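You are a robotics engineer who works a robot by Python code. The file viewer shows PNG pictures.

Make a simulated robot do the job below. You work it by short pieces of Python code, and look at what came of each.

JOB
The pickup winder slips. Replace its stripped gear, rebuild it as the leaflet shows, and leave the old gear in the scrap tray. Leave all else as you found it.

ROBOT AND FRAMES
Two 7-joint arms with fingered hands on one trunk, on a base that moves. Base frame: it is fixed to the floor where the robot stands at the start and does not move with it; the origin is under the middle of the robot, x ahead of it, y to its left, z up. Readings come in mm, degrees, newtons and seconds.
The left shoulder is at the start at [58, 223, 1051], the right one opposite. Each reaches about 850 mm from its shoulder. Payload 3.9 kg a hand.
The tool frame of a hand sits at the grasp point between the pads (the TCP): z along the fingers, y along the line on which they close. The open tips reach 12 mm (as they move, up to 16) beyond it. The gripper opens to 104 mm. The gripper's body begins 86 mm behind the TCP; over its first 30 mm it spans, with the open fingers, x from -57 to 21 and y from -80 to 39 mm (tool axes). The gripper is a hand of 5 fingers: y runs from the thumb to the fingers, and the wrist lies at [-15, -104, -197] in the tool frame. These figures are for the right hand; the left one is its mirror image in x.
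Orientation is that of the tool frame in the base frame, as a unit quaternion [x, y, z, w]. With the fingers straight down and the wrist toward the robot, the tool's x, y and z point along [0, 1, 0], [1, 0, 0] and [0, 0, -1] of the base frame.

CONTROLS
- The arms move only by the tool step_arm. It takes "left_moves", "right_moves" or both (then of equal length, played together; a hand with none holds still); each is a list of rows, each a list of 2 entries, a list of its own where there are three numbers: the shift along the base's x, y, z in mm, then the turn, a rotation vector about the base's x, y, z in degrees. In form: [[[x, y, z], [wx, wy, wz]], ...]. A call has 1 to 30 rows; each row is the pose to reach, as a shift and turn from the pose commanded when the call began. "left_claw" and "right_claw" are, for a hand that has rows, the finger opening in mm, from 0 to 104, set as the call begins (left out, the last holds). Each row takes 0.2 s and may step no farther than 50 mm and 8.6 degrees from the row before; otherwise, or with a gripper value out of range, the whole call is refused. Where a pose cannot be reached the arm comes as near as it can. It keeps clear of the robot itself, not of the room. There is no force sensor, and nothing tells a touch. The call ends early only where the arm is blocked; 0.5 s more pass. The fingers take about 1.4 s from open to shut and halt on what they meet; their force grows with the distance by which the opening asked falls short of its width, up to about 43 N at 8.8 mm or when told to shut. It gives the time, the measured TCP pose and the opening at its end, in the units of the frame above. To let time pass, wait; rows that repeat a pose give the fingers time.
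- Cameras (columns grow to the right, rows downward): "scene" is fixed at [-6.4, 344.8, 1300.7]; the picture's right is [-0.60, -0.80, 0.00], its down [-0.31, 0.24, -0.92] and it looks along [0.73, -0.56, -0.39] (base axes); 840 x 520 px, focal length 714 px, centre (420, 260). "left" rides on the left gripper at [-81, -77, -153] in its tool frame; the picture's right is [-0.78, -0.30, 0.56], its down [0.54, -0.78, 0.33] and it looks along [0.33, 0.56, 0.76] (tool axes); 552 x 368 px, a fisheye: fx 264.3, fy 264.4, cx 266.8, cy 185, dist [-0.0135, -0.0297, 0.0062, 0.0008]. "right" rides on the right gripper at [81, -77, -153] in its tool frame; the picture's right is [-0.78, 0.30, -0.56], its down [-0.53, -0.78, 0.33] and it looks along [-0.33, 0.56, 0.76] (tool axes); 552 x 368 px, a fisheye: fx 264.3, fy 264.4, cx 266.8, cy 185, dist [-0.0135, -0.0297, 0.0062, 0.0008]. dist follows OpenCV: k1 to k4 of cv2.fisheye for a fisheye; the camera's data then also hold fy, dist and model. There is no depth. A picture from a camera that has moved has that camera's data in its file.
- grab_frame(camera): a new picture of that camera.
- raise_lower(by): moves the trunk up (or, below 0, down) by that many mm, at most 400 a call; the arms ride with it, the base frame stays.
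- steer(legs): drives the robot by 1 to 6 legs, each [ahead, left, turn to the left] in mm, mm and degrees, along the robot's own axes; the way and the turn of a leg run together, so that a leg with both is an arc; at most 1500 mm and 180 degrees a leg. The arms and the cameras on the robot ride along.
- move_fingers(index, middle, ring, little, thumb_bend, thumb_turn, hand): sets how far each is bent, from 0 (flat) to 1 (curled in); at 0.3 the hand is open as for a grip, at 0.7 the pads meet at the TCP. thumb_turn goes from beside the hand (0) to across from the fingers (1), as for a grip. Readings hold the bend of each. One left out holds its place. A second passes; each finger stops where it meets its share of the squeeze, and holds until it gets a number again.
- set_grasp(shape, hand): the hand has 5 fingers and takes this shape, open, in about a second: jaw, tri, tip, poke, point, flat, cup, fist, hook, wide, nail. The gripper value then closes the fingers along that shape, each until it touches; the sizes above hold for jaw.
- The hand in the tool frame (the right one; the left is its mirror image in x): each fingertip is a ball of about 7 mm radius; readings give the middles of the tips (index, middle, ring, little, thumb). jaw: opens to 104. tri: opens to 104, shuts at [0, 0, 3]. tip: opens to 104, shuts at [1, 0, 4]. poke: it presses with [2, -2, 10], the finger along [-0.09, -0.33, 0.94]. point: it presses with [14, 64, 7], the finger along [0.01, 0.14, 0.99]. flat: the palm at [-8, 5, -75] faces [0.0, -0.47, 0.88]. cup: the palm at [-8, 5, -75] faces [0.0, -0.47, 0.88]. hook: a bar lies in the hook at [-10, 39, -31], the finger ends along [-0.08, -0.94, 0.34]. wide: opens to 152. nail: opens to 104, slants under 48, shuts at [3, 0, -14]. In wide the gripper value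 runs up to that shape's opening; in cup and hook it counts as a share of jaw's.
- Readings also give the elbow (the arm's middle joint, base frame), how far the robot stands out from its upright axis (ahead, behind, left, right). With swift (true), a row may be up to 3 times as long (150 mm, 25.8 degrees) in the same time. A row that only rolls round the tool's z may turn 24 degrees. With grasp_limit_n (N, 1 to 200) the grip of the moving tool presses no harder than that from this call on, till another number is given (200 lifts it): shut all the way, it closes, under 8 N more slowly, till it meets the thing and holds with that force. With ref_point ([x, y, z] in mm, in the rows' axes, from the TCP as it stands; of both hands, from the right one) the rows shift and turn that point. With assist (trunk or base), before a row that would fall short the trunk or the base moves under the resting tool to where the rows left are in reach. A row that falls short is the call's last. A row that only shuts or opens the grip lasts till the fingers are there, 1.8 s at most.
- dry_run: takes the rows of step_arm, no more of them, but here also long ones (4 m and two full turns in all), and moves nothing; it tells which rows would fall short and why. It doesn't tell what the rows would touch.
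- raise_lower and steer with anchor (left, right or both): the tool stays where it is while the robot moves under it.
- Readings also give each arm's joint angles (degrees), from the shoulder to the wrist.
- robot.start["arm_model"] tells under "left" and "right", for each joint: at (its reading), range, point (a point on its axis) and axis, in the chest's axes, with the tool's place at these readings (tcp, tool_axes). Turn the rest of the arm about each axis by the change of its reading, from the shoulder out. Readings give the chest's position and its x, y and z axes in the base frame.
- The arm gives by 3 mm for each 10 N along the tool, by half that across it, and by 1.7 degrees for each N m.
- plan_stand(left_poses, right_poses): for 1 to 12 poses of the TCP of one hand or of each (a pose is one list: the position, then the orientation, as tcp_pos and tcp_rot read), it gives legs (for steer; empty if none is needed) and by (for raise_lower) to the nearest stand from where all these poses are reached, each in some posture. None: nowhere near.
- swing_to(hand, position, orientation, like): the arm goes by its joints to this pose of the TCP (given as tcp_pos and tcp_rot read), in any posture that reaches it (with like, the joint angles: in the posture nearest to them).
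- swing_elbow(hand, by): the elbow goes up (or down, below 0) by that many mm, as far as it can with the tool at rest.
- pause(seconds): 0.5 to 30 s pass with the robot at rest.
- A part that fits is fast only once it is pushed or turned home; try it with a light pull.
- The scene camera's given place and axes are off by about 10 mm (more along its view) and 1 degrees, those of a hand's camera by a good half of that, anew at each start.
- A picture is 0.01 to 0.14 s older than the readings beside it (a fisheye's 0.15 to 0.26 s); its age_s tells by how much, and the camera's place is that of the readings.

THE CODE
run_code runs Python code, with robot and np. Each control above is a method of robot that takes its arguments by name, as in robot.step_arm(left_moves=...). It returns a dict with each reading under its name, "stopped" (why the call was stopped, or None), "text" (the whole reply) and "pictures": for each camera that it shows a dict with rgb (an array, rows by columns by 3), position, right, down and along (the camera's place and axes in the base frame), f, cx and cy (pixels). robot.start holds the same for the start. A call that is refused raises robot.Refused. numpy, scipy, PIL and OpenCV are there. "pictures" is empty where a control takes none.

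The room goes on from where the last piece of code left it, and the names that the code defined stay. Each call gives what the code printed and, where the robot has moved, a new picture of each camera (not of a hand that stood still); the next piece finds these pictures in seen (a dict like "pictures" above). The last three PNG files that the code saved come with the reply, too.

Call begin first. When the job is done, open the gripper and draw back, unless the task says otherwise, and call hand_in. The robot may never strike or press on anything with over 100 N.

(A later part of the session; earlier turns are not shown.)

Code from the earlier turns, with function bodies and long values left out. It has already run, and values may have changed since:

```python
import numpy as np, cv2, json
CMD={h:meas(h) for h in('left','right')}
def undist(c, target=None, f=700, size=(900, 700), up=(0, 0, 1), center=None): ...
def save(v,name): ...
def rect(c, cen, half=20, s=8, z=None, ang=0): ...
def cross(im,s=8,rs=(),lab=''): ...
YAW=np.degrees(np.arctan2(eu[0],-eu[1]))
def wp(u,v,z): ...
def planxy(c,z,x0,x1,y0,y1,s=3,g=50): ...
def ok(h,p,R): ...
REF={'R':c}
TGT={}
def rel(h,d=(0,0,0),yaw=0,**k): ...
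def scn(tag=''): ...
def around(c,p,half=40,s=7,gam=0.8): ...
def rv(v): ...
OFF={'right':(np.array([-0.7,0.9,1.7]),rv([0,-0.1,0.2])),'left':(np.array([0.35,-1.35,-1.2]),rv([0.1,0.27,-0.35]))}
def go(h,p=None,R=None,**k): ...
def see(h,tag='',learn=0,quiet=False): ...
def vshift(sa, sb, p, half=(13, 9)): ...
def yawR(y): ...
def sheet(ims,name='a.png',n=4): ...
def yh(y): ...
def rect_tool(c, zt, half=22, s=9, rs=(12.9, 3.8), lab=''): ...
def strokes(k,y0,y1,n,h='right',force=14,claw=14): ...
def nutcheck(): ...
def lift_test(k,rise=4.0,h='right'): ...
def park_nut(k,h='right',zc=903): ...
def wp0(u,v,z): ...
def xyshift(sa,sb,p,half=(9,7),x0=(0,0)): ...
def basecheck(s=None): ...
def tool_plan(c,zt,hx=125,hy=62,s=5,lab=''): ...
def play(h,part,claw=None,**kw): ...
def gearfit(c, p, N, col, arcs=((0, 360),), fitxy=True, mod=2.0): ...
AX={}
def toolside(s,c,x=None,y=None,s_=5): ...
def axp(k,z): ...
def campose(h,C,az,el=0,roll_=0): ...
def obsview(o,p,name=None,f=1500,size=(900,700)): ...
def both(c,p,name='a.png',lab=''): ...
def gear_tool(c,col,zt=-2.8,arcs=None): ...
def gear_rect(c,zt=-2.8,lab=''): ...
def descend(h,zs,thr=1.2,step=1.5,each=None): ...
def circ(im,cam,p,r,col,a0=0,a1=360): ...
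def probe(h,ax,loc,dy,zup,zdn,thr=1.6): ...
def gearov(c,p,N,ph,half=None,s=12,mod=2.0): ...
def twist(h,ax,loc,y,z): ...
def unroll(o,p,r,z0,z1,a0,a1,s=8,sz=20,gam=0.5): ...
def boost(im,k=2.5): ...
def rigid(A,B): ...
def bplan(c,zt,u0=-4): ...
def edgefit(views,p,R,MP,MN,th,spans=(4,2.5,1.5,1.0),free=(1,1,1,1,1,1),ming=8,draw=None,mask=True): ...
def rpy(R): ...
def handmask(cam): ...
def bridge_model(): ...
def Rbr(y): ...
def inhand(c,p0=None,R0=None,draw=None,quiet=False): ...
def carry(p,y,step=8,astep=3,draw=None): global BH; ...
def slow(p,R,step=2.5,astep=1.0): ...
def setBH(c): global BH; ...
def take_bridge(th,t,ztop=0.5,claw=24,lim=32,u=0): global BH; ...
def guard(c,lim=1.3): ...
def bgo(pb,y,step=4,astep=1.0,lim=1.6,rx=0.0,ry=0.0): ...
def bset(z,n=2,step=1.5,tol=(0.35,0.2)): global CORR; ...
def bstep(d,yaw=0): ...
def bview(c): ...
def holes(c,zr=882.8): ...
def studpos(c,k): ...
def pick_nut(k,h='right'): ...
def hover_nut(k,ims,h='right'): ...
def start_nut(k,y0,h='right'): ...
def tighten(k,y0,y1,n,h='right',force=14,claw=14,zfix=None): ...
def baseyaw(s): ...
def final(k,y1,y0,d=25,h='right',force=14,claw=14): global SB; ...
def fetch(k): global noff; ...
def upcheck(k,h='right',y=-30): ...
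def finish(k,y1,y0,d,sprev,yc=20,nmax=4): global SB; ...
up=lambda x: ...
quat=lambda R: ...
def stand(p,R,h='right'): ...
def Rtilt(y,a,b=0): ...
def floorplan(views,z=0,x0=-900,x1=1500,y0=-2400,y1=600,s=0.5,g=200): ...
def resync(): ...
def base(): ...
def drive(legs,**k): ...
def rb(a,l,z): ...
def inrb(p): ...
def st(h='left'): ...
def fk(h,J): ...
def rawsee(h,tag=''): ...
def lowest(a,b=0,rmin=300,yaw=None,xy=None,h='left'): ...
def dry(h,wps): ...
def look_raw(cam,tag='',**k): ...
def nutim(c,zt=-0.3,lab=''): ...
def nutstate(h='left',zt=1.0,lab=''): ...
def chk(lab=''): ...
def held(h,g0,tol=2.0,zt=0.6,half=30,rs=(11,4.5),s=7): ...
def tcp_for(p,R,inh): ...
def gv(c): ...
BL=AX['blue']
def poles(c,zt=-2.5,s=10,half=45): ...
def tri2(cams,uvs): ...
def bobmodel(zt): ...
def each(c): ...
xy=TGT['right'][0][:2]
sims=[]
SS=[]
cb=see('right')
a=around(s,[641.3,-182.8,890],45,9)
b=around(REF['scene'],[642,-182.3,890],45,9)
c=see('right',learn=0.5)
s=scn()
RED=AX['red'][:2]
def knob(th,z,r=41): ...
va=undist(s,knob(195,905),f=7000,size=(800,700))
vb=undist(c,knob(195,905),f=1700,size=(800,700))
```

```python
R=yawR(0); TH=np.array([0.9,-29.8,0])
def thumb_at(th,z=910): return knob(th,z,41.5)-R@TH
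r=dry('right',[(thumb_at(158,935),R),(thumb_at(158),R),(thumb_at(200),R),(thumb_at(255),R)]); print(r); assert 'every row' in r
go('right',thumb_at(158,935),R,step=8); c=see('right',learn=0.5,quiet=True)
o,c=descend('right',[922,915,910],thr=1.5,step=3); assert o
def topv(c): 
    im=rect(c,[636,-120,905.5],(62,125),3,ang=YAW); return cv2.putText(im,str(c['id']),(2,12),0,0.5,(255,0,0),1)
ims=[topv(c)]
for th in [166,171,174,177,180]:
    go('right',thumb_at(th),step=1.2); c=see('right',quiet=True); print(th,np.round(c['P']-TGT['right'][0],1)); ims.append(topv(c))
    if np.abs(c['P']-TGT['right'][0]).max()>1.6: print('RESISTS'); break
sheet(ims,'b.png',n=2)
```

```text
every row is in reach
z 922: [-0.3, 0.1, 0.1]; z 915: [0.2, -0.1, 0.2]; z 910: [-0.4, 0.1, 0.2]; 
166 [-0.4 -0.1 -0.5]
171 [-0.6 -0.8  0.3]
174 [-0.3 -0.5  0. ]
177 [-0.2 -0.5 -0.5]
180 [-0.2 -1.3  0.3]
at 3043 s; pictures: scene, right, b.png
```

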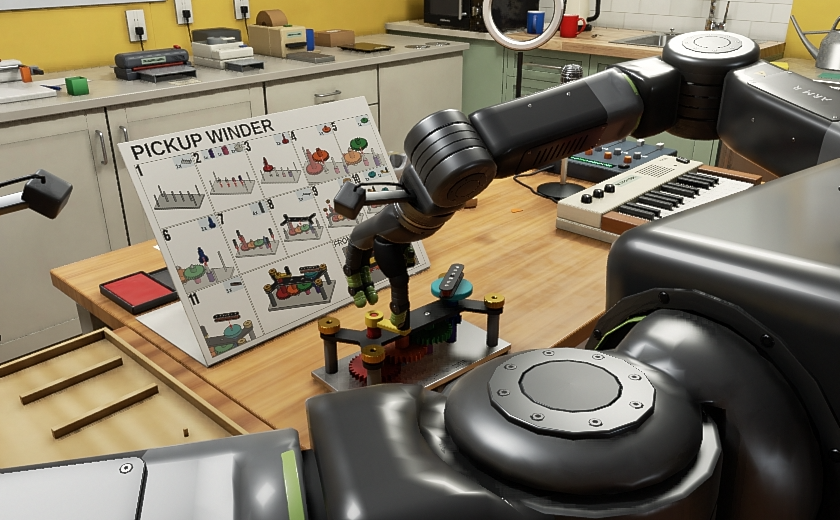

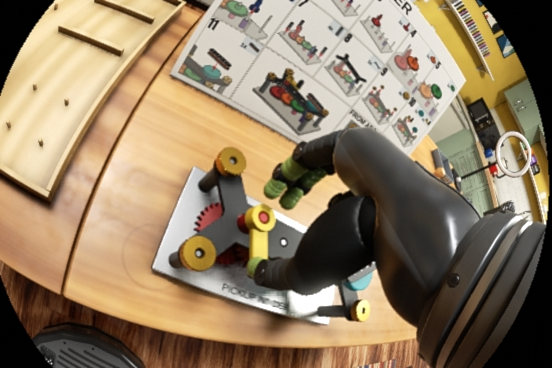

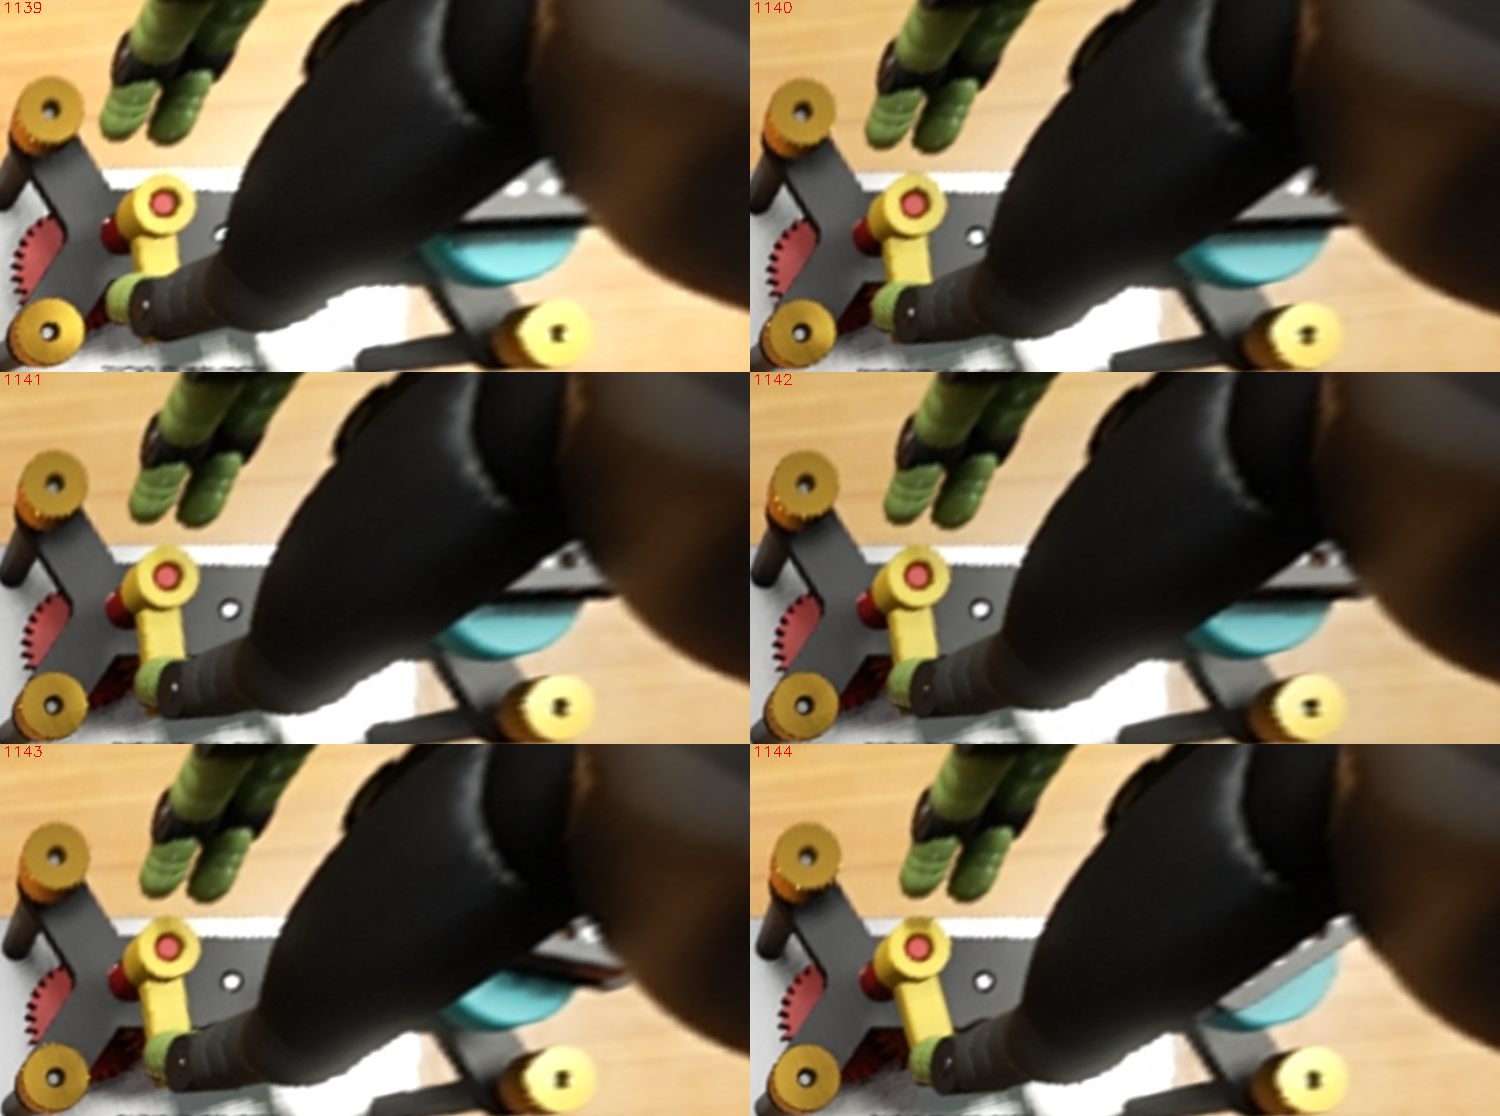

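```python
def bobang(s):
    im=rect(s,[641,-182.75,905.7],46,3).astype(float); teal=(im[...,1]-im[...,0]>35); wood=(im[...,0]-im[...,2]>45); dark=(~teal)&(~wood)&(im.max(2)>55)
    best=[]
    for a in range(0,180):
        e=np.array([np.cos(np.radians(a)),np.sin(np.radians(a))]); n=np.array([-e[1],e[0]])
        T,Sx=np.meshgrid(np.arange(-38,39,1.),np.arange(-6,7,1.5)); q=T[...,None]*e+Sx[...,None]*n
        best.append(dark[(138-q[...,0]*3).astype(int),(138-q[...,1]*3).astype(int)].mean())
    best=np.array(best); w=np.clip(best-0.93*best.max(),0,None); z=(w*np.exp(2j*np.radians(np.arange(180)))).sum()
    return round(float(np.degrees(np.angle(z))/2%180),1),round(float(best.max()),2)
print('ref',bobang(REF['scene']))
ims=[]
def arcpush(t0,t1,d=1.2):
    n=max(1,int(np.ceil(abs(t1-t0)/d))); h='right'
    rows=[[list(map(float,thumb_at(t)-OFF[h][0]-CMD[h][0])),[0,0,0]] for t in np.linspace(t0,t1,n+1)[1:]]
    play(h,rows,None); TGT[h]=(thumb_at(t1),TGT[h][1])
t=180
for t1 in [184,188,192,205,220,235,245]:
    arcpush(t,t1); t=t1; c=see('right',quiet=True); s=scn(); e=c['P']-TGT['right'][0]; print(t,np.round(e,1),bobang(s),baseyaw(s)[2:].tolist()); ims.append(around(s,[636,-130,890],60,3.5)[:420,:420])
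    if np.abs(e).max()>2: print('RESISTS'); break
sheet(ims,'b.png',n=4)
```

```text
ref (95.4, 0.97)
184 [-0.1 -0.7  0.1] (128.0, 0.98) [-0.0, -0.0, -0.0, 0.0]
188 [-1.1 -1.8 -0.2] (31.7, 0.98) [-0.0, -0.0, -0.0, 0.0]
192 [-0.8 -1.   0. ] (27.7, 0.98) [-0.0, -0.0, 0.0, 0.0]
205 [-0.7 -1.1  0.4] (172.1, 0.97) [-0.0, 0.0, 0.0, -0.1]
220 [-0.6 -0.8  0.3] (123.5, 0.98) [-0.0, 0.0, 0.1, -0.1]
235 [-1.  -0.9 -0.1] (88.0, 0.97) [-0.0, 0.0, 0.1, -0.1]
245 [-0.  -0.9  0.1] (87.9, 0.97) [0.0, 0.0, 0.1, -0.1]
at 3061 s; pictures: scene, right, b.png
```

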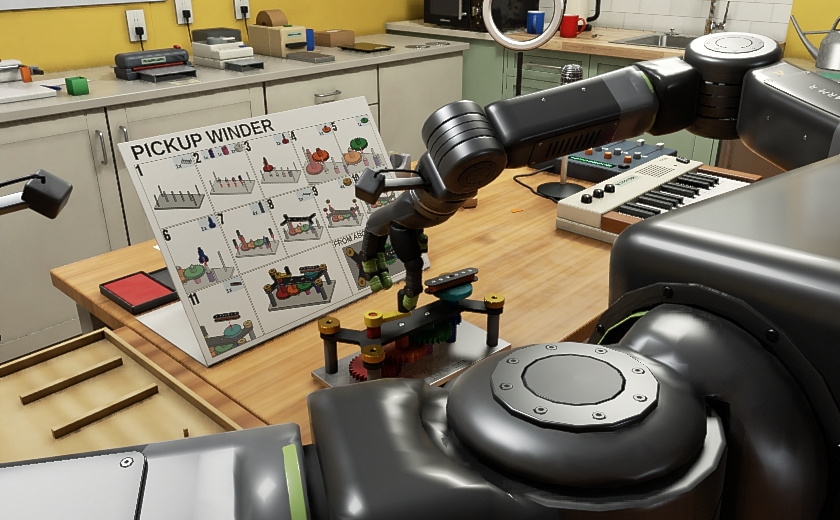

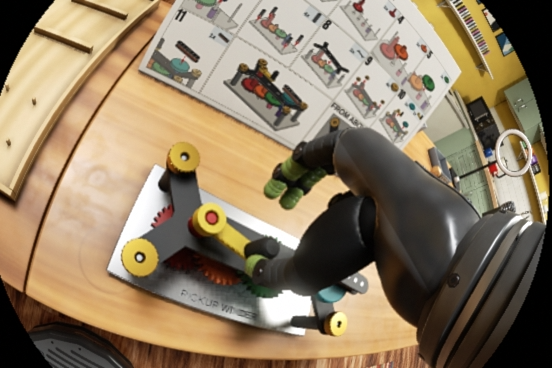

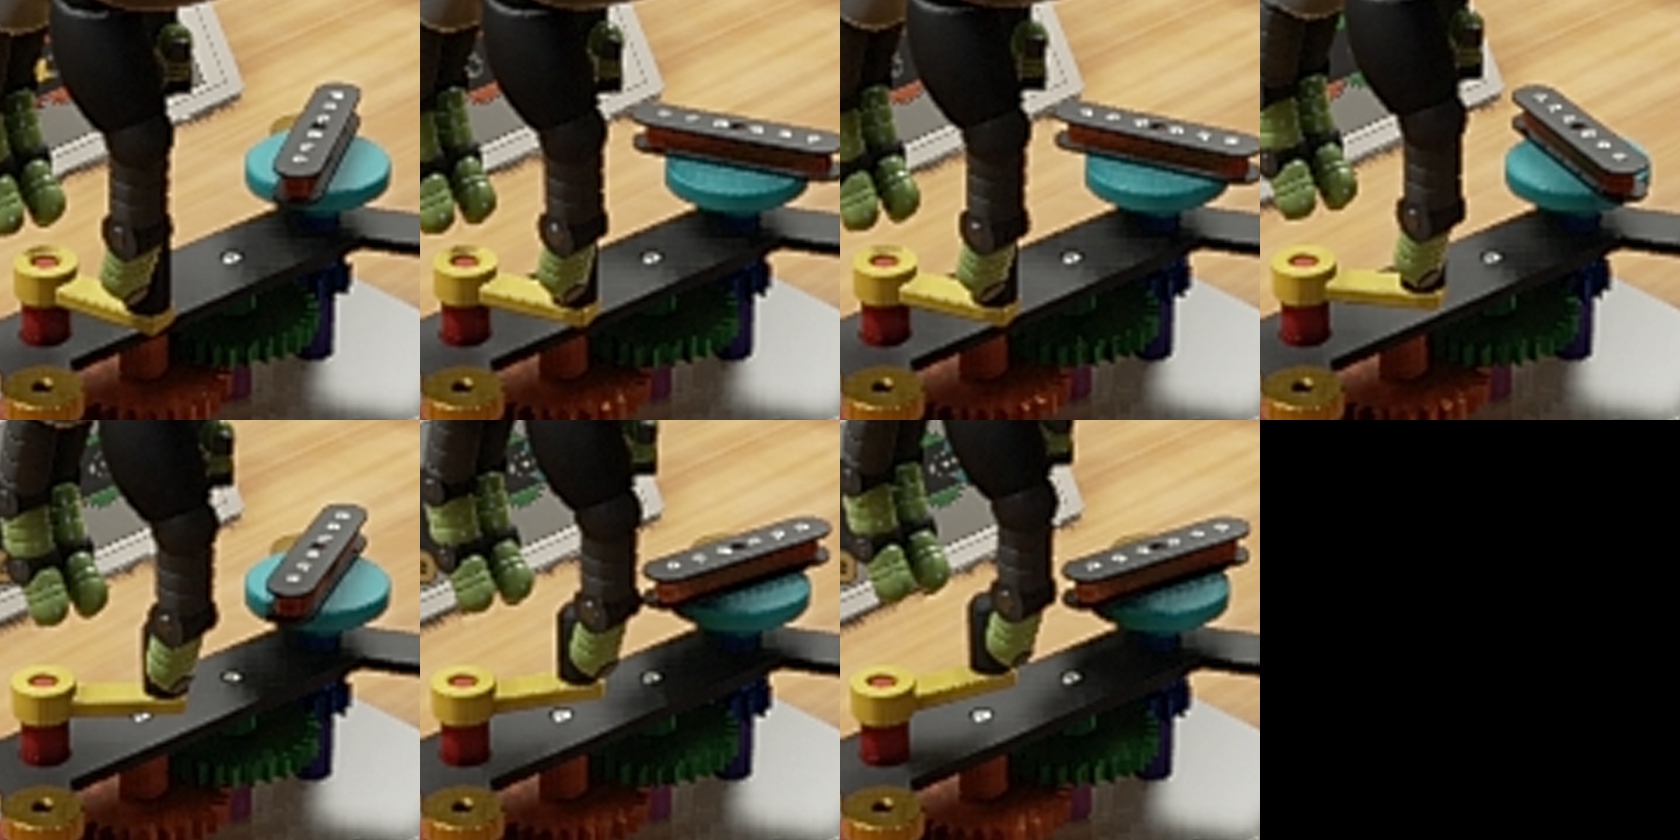

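```python
arcpush(245,236,2); rel('right',[0,0,45],step=6); c=see('right')
go('right',[600,-330,1000],yawR(0),step=20,claw=60); c=see('right'); s=scn(); print(bobang(s))
a=around(s,wp(0,0,870),130,5); b=around(REF['scene'],wp(0,0,870),130,5); save(np.vstack([a[300:1100],b[300:1100]]),'b.png')
```

```text
see right 1159  tool [636.4, -92.5, 954.6] off tgt [-0.4, -1.4, -0.4] [-0.0, 0.1, -0.0] gap 44.9 tips [[8.2, 29.0, 4.0], [-8.4, 29.1, 4.2], [-0.5, -29.6, 3.8]]
see right 1160  tool [598.9, -330.8, 1000.0] off tgt [-1.1, -0.8, -0.0] [0.0, 0.1, -0.0] gap 57.6 tips [[7.5, 36.1, 4.4], [-9.2, 37.3, 4.3], [-1.8, -36.9, 2.7]]
(87.9, 0.98)
at 3069 s; pictures: scene, right, b.png
```

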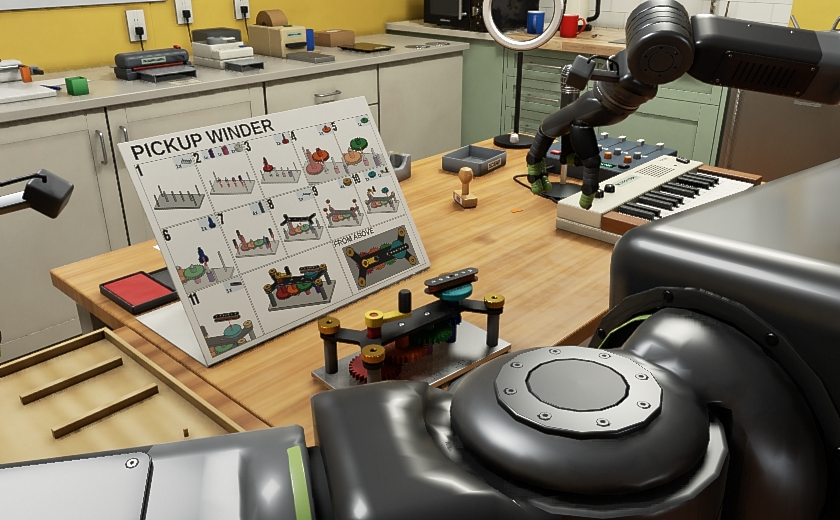

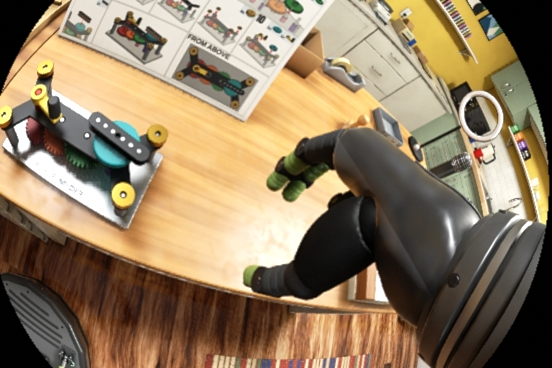

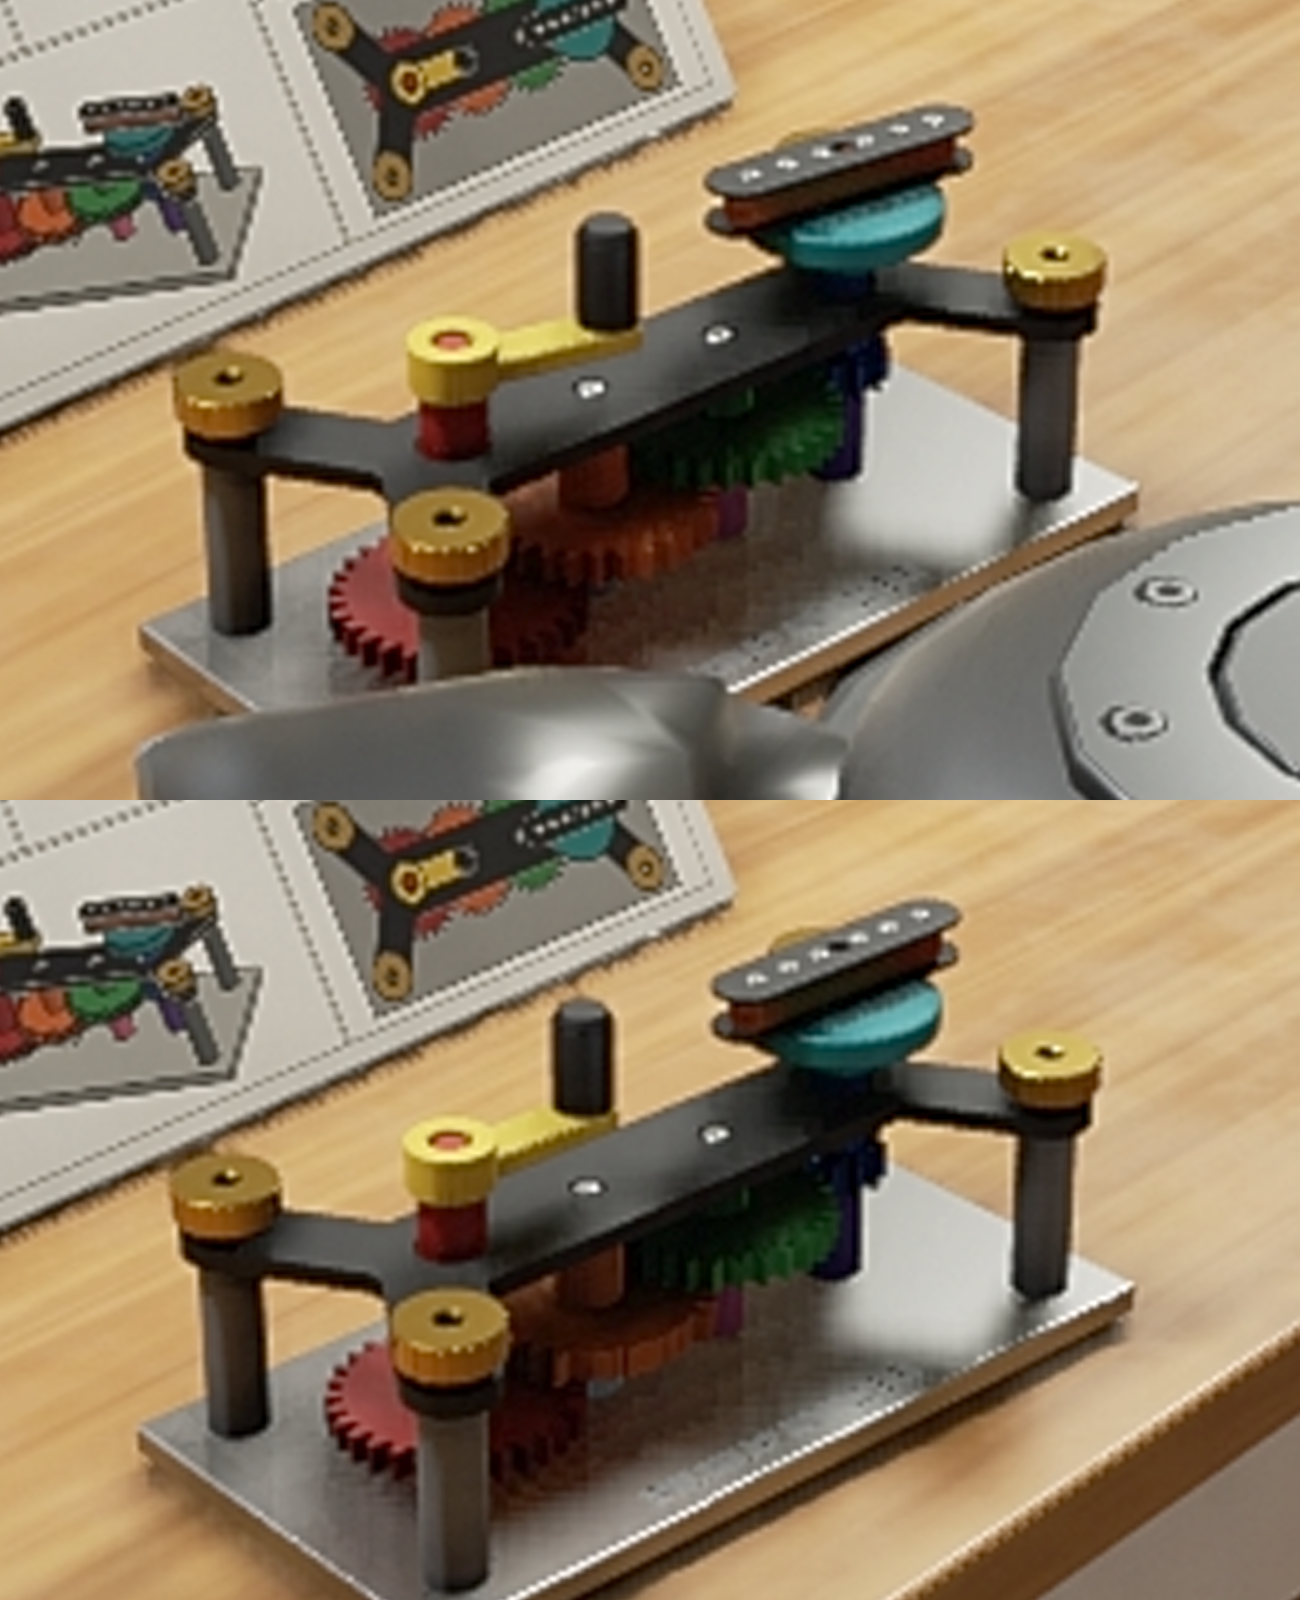

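```python
views=[]
wps=[([720,-480,1120],Rtilt(-20,20)),([860,-520,1100],Rtilt(-5,25))]
for p,R in wps:
    print(np.round(R[:,2],2), ok('right',p,R))
```

```text
[-0.3  0.1 -0.9] right hand would fall short: row 2 (row 2: the arm is stretched; short by 8.0 mm and 1.0 degrees; the last pose is in reach with the trunk moved by 100.0 mm; with assist the robot looks for a place from which the rows are in reach)
[-0.4  0.  -0.9] right hand would fall short: row 2 (row 2: the arm is stretched; short by 134.0 mm and 11.0 degrees; no clear posture reaches the last pose from here; it does with the base 300.0 mm ahead and 0.0 to the left; with assist the robot looks for a place f
at 3069 s; pictures: scene
```

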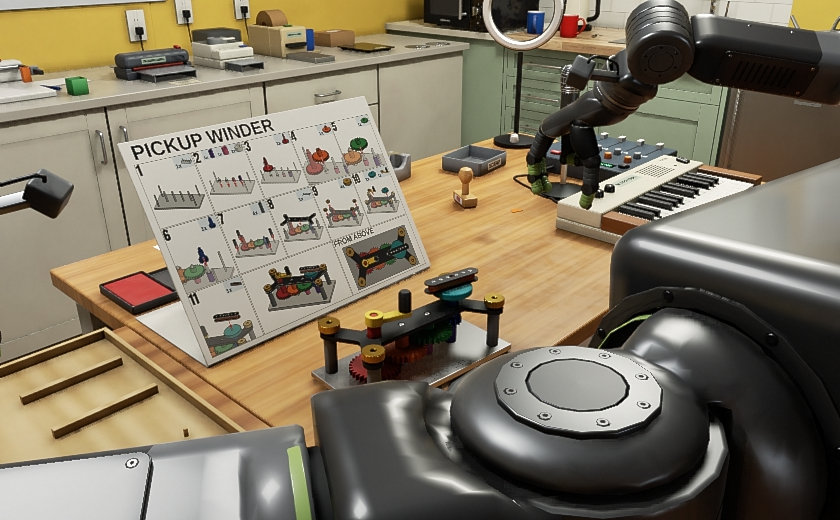

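```python
views=[]
wps=[([720,-470,1080],Rtilt(-15,-10)),([860,-530,1040],Rtilt(-5,-15))]
r=dry('right',wps); print(r); assert 'every row' in r
for p,R in wps:
    go('right',p,R,step=20,astep=5); views.append(see('right'))
V3=views
save(obsview(views[1],[1200,-700,830],f=700,size=(1400,1000)),'a.png')
save(planxy(views[1],800.6,850,1600,-1150,-200,s=1.6),'b.png')
```

```text
right hand would fall short: row 7 (row 7: the arm is stretched; short by 12.0 mm and 1.0 degrees; the last pose is in reach with the trunk moved by -100.0 mm; with assist the robot looks for a place from which the rows are in reach)
Traceback (most recent call last):
  File "code219", line 3, in <module>
    r=dry('right',wps); print(r); assert 'every row' in r
                                         ^^^^^^^^^^^^^^^^
AssertionError
at 3069 s; pictures: scene
```

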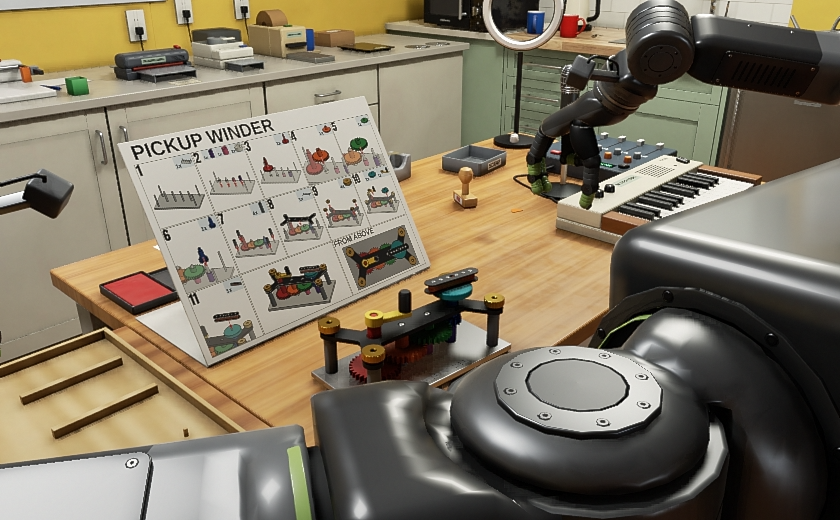

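```python
views=[]
wps=[([700,-560,1090],Rtilt(10,-15)),([825,-520,1030],Rtilt(5,-15))]
r=dry('right',wps); print(r); assert 'every row' in r
for p,R in wps:
    go('right',p,R,step=20,astep=5); views.append(see('right'))
V3=views
save(obsview(views[1],[1200,-700,830],f=700,size=(1400,1000)),'a.png')
save(obsview(views[0],[1200,-700,830],f=700,size=(1400,1000)),'b.png')
```

```text
every row is in reach
see right 1162  tool [699.9, -560.4, 1090.7] off tgt [-0.1, -0.4, 0.7] [-0.2, -0.1, 0.2] gap 57.6 tips [[7.5, 36.1, 4.4], [-9.2, 37.3, 4.3], [-1.8, -36.9, 2.7]]
see right 1163  tool [825.1, -519.1, 1030.9] off tgt [0.1, 0.9, 0.9] [0.0, 0.2, 0.0] gap 57.7 tips [[7.5, 36.1, 4.4], [-9.2, 37.3, 4.3], [-1.8, -36.9, 2.7]]
at 3076 s; pictures: scene, right, a.png, b.png
```

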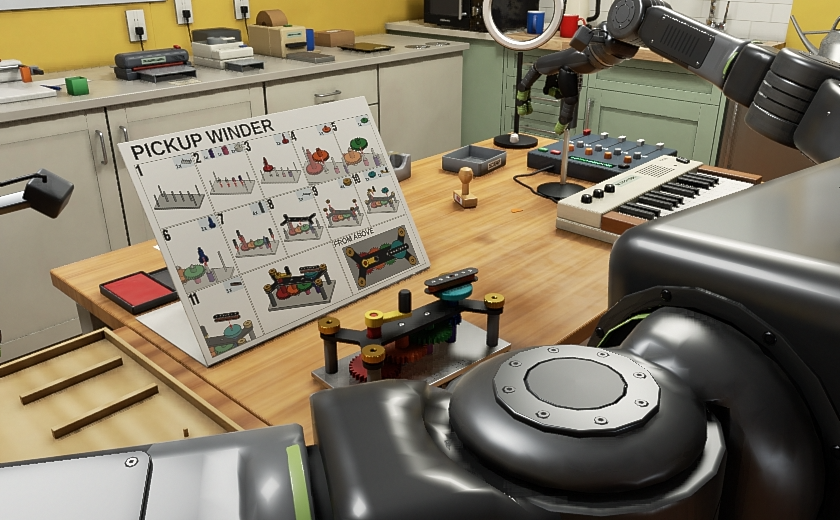

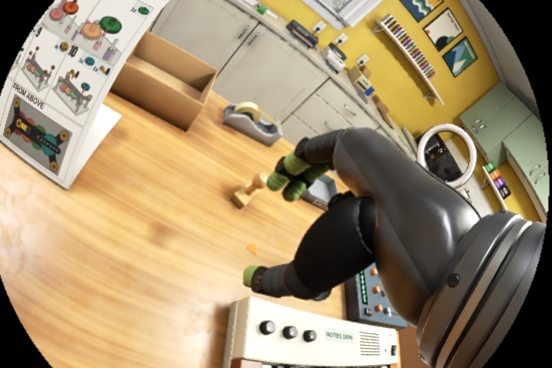

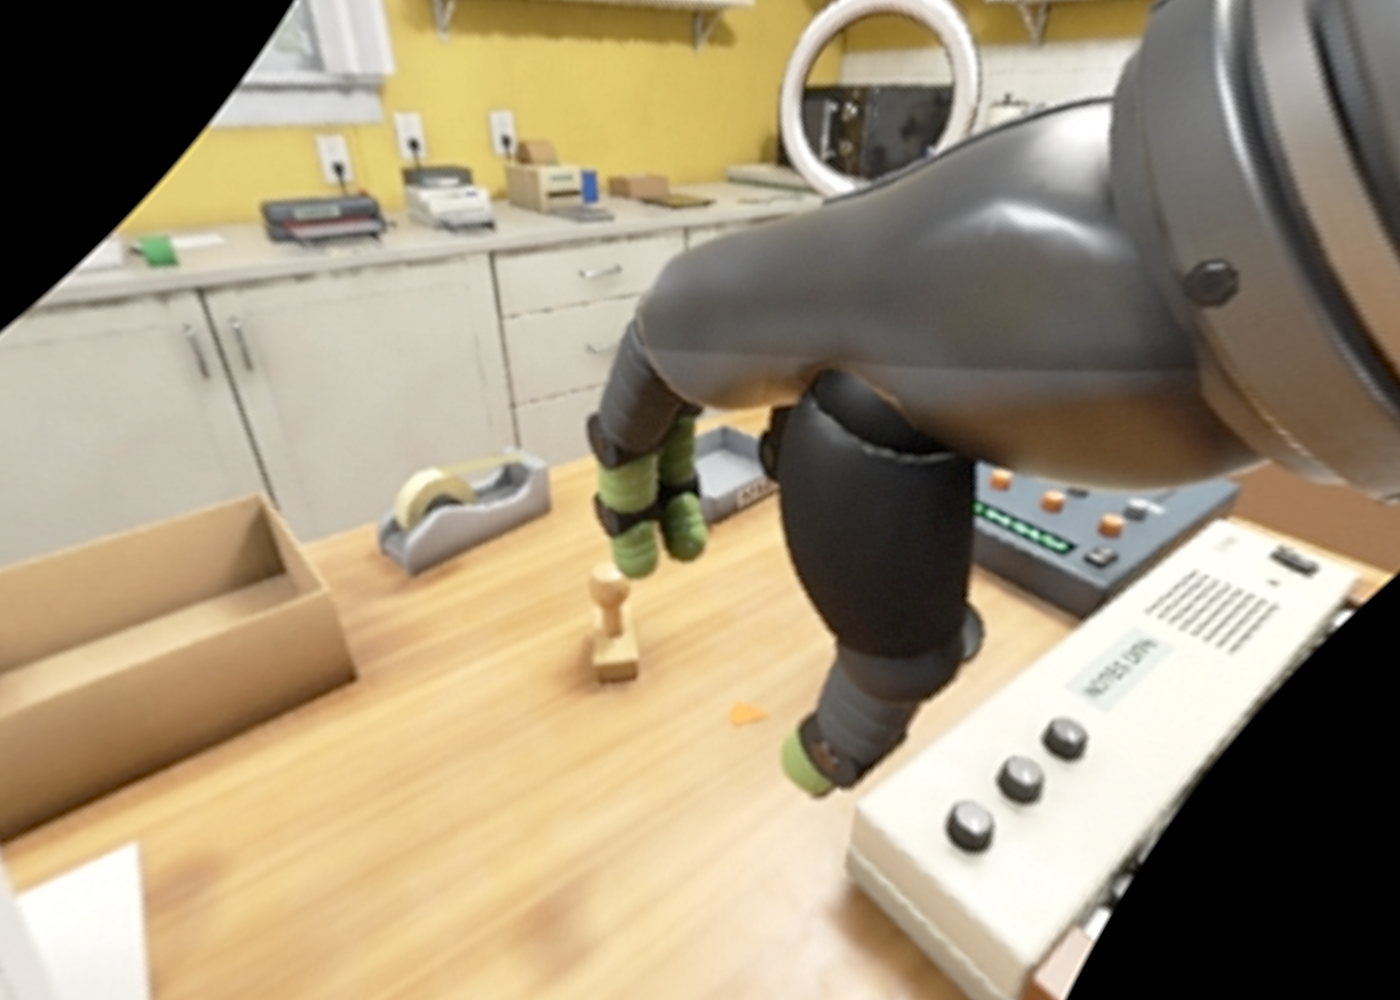

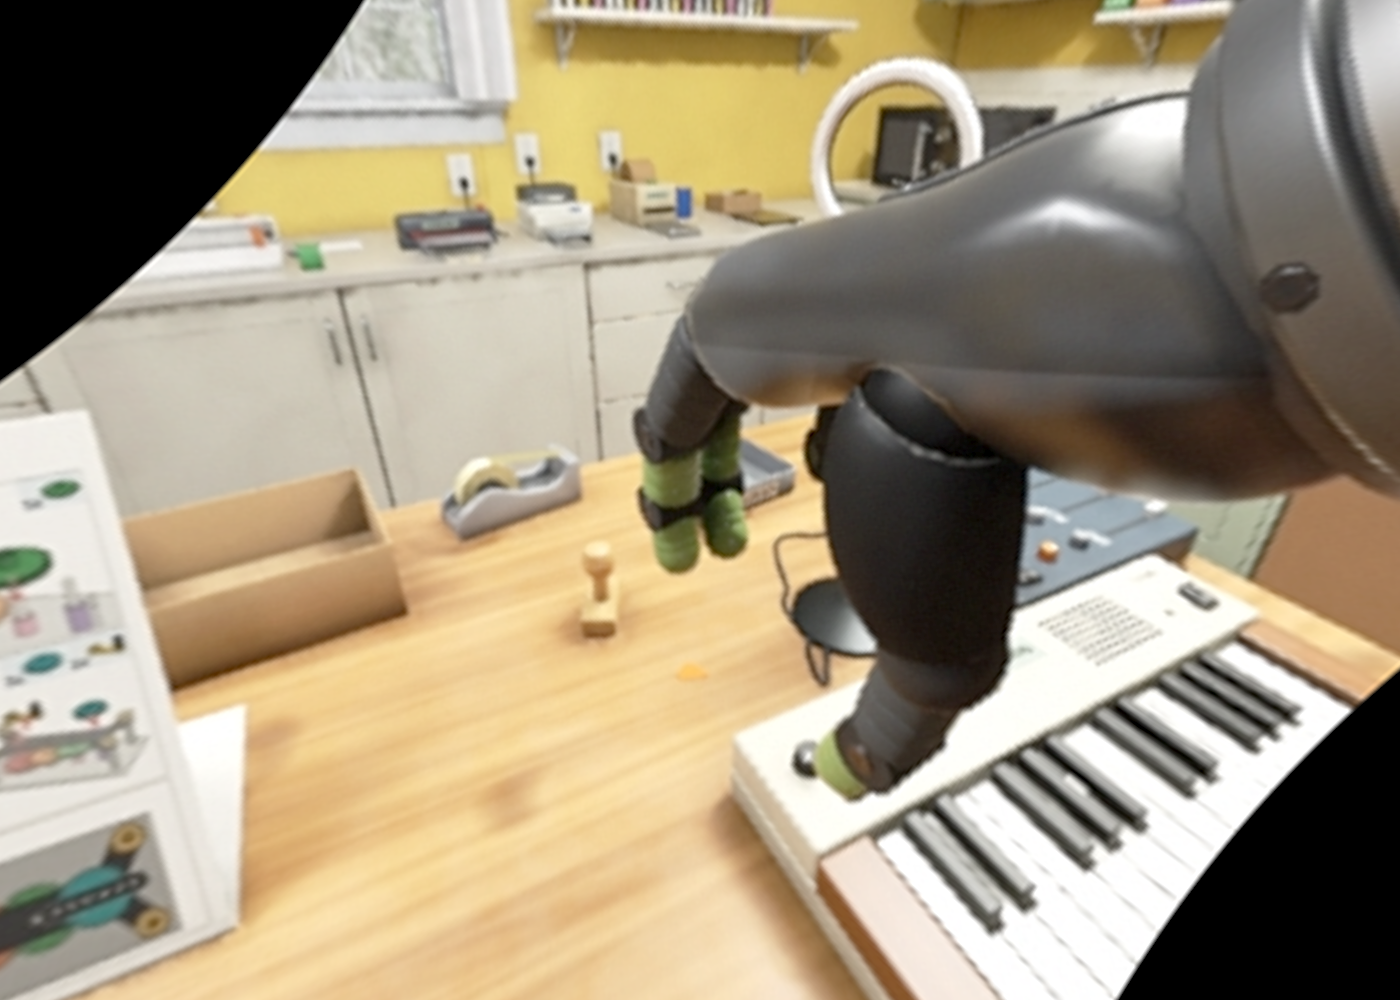

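```python
views=[]
wps=[([760,-540,1040],Rtilt(-45,-15)),([680,-680,1060],Rtilt(-35,-15))]
r=dry('right',wps); print(r); assert 'every row' in r
for p,R in wps:
    go('right',p,R,step=20,astep=5); views.append(see('right'))
V4=views
save(obsview(views[1],[1200,-700,860],f=900,size=(1400,1000)),'a.png')
save(obsview(views[0],[1200,-700,860],f=900,size=(1400,1000)),'b.png')
save(planxy(views[0],800.6,600,1600,-1150,-200,s=1.4),'c.png')
```

```text
every row is in reach
see right 1164  tool [759.7, -539.9, 1041.4] off tgt [-0.3, 0.1, 1.4] [0.0, -0.1, 0.1] gap 57.7 tips [[7.5, 36.1, 4.4], [-9.2, 37.3, 4.3], [-1.8, -36.9, 2.7]]
see right 1165  tool [679.6, -680.8, 1060.3] off tgt [-0.4, -0.8, 0.3] [0.1, 0.2, 0.3] gap 57.7 tips [[7.5, 36.1, 4.4], [-9.2, 37.3, 4.3], [-1.8, -36.9, 2.7]]
at 3082 s; pictures: scene, right, a.png, b.png, c.png
```

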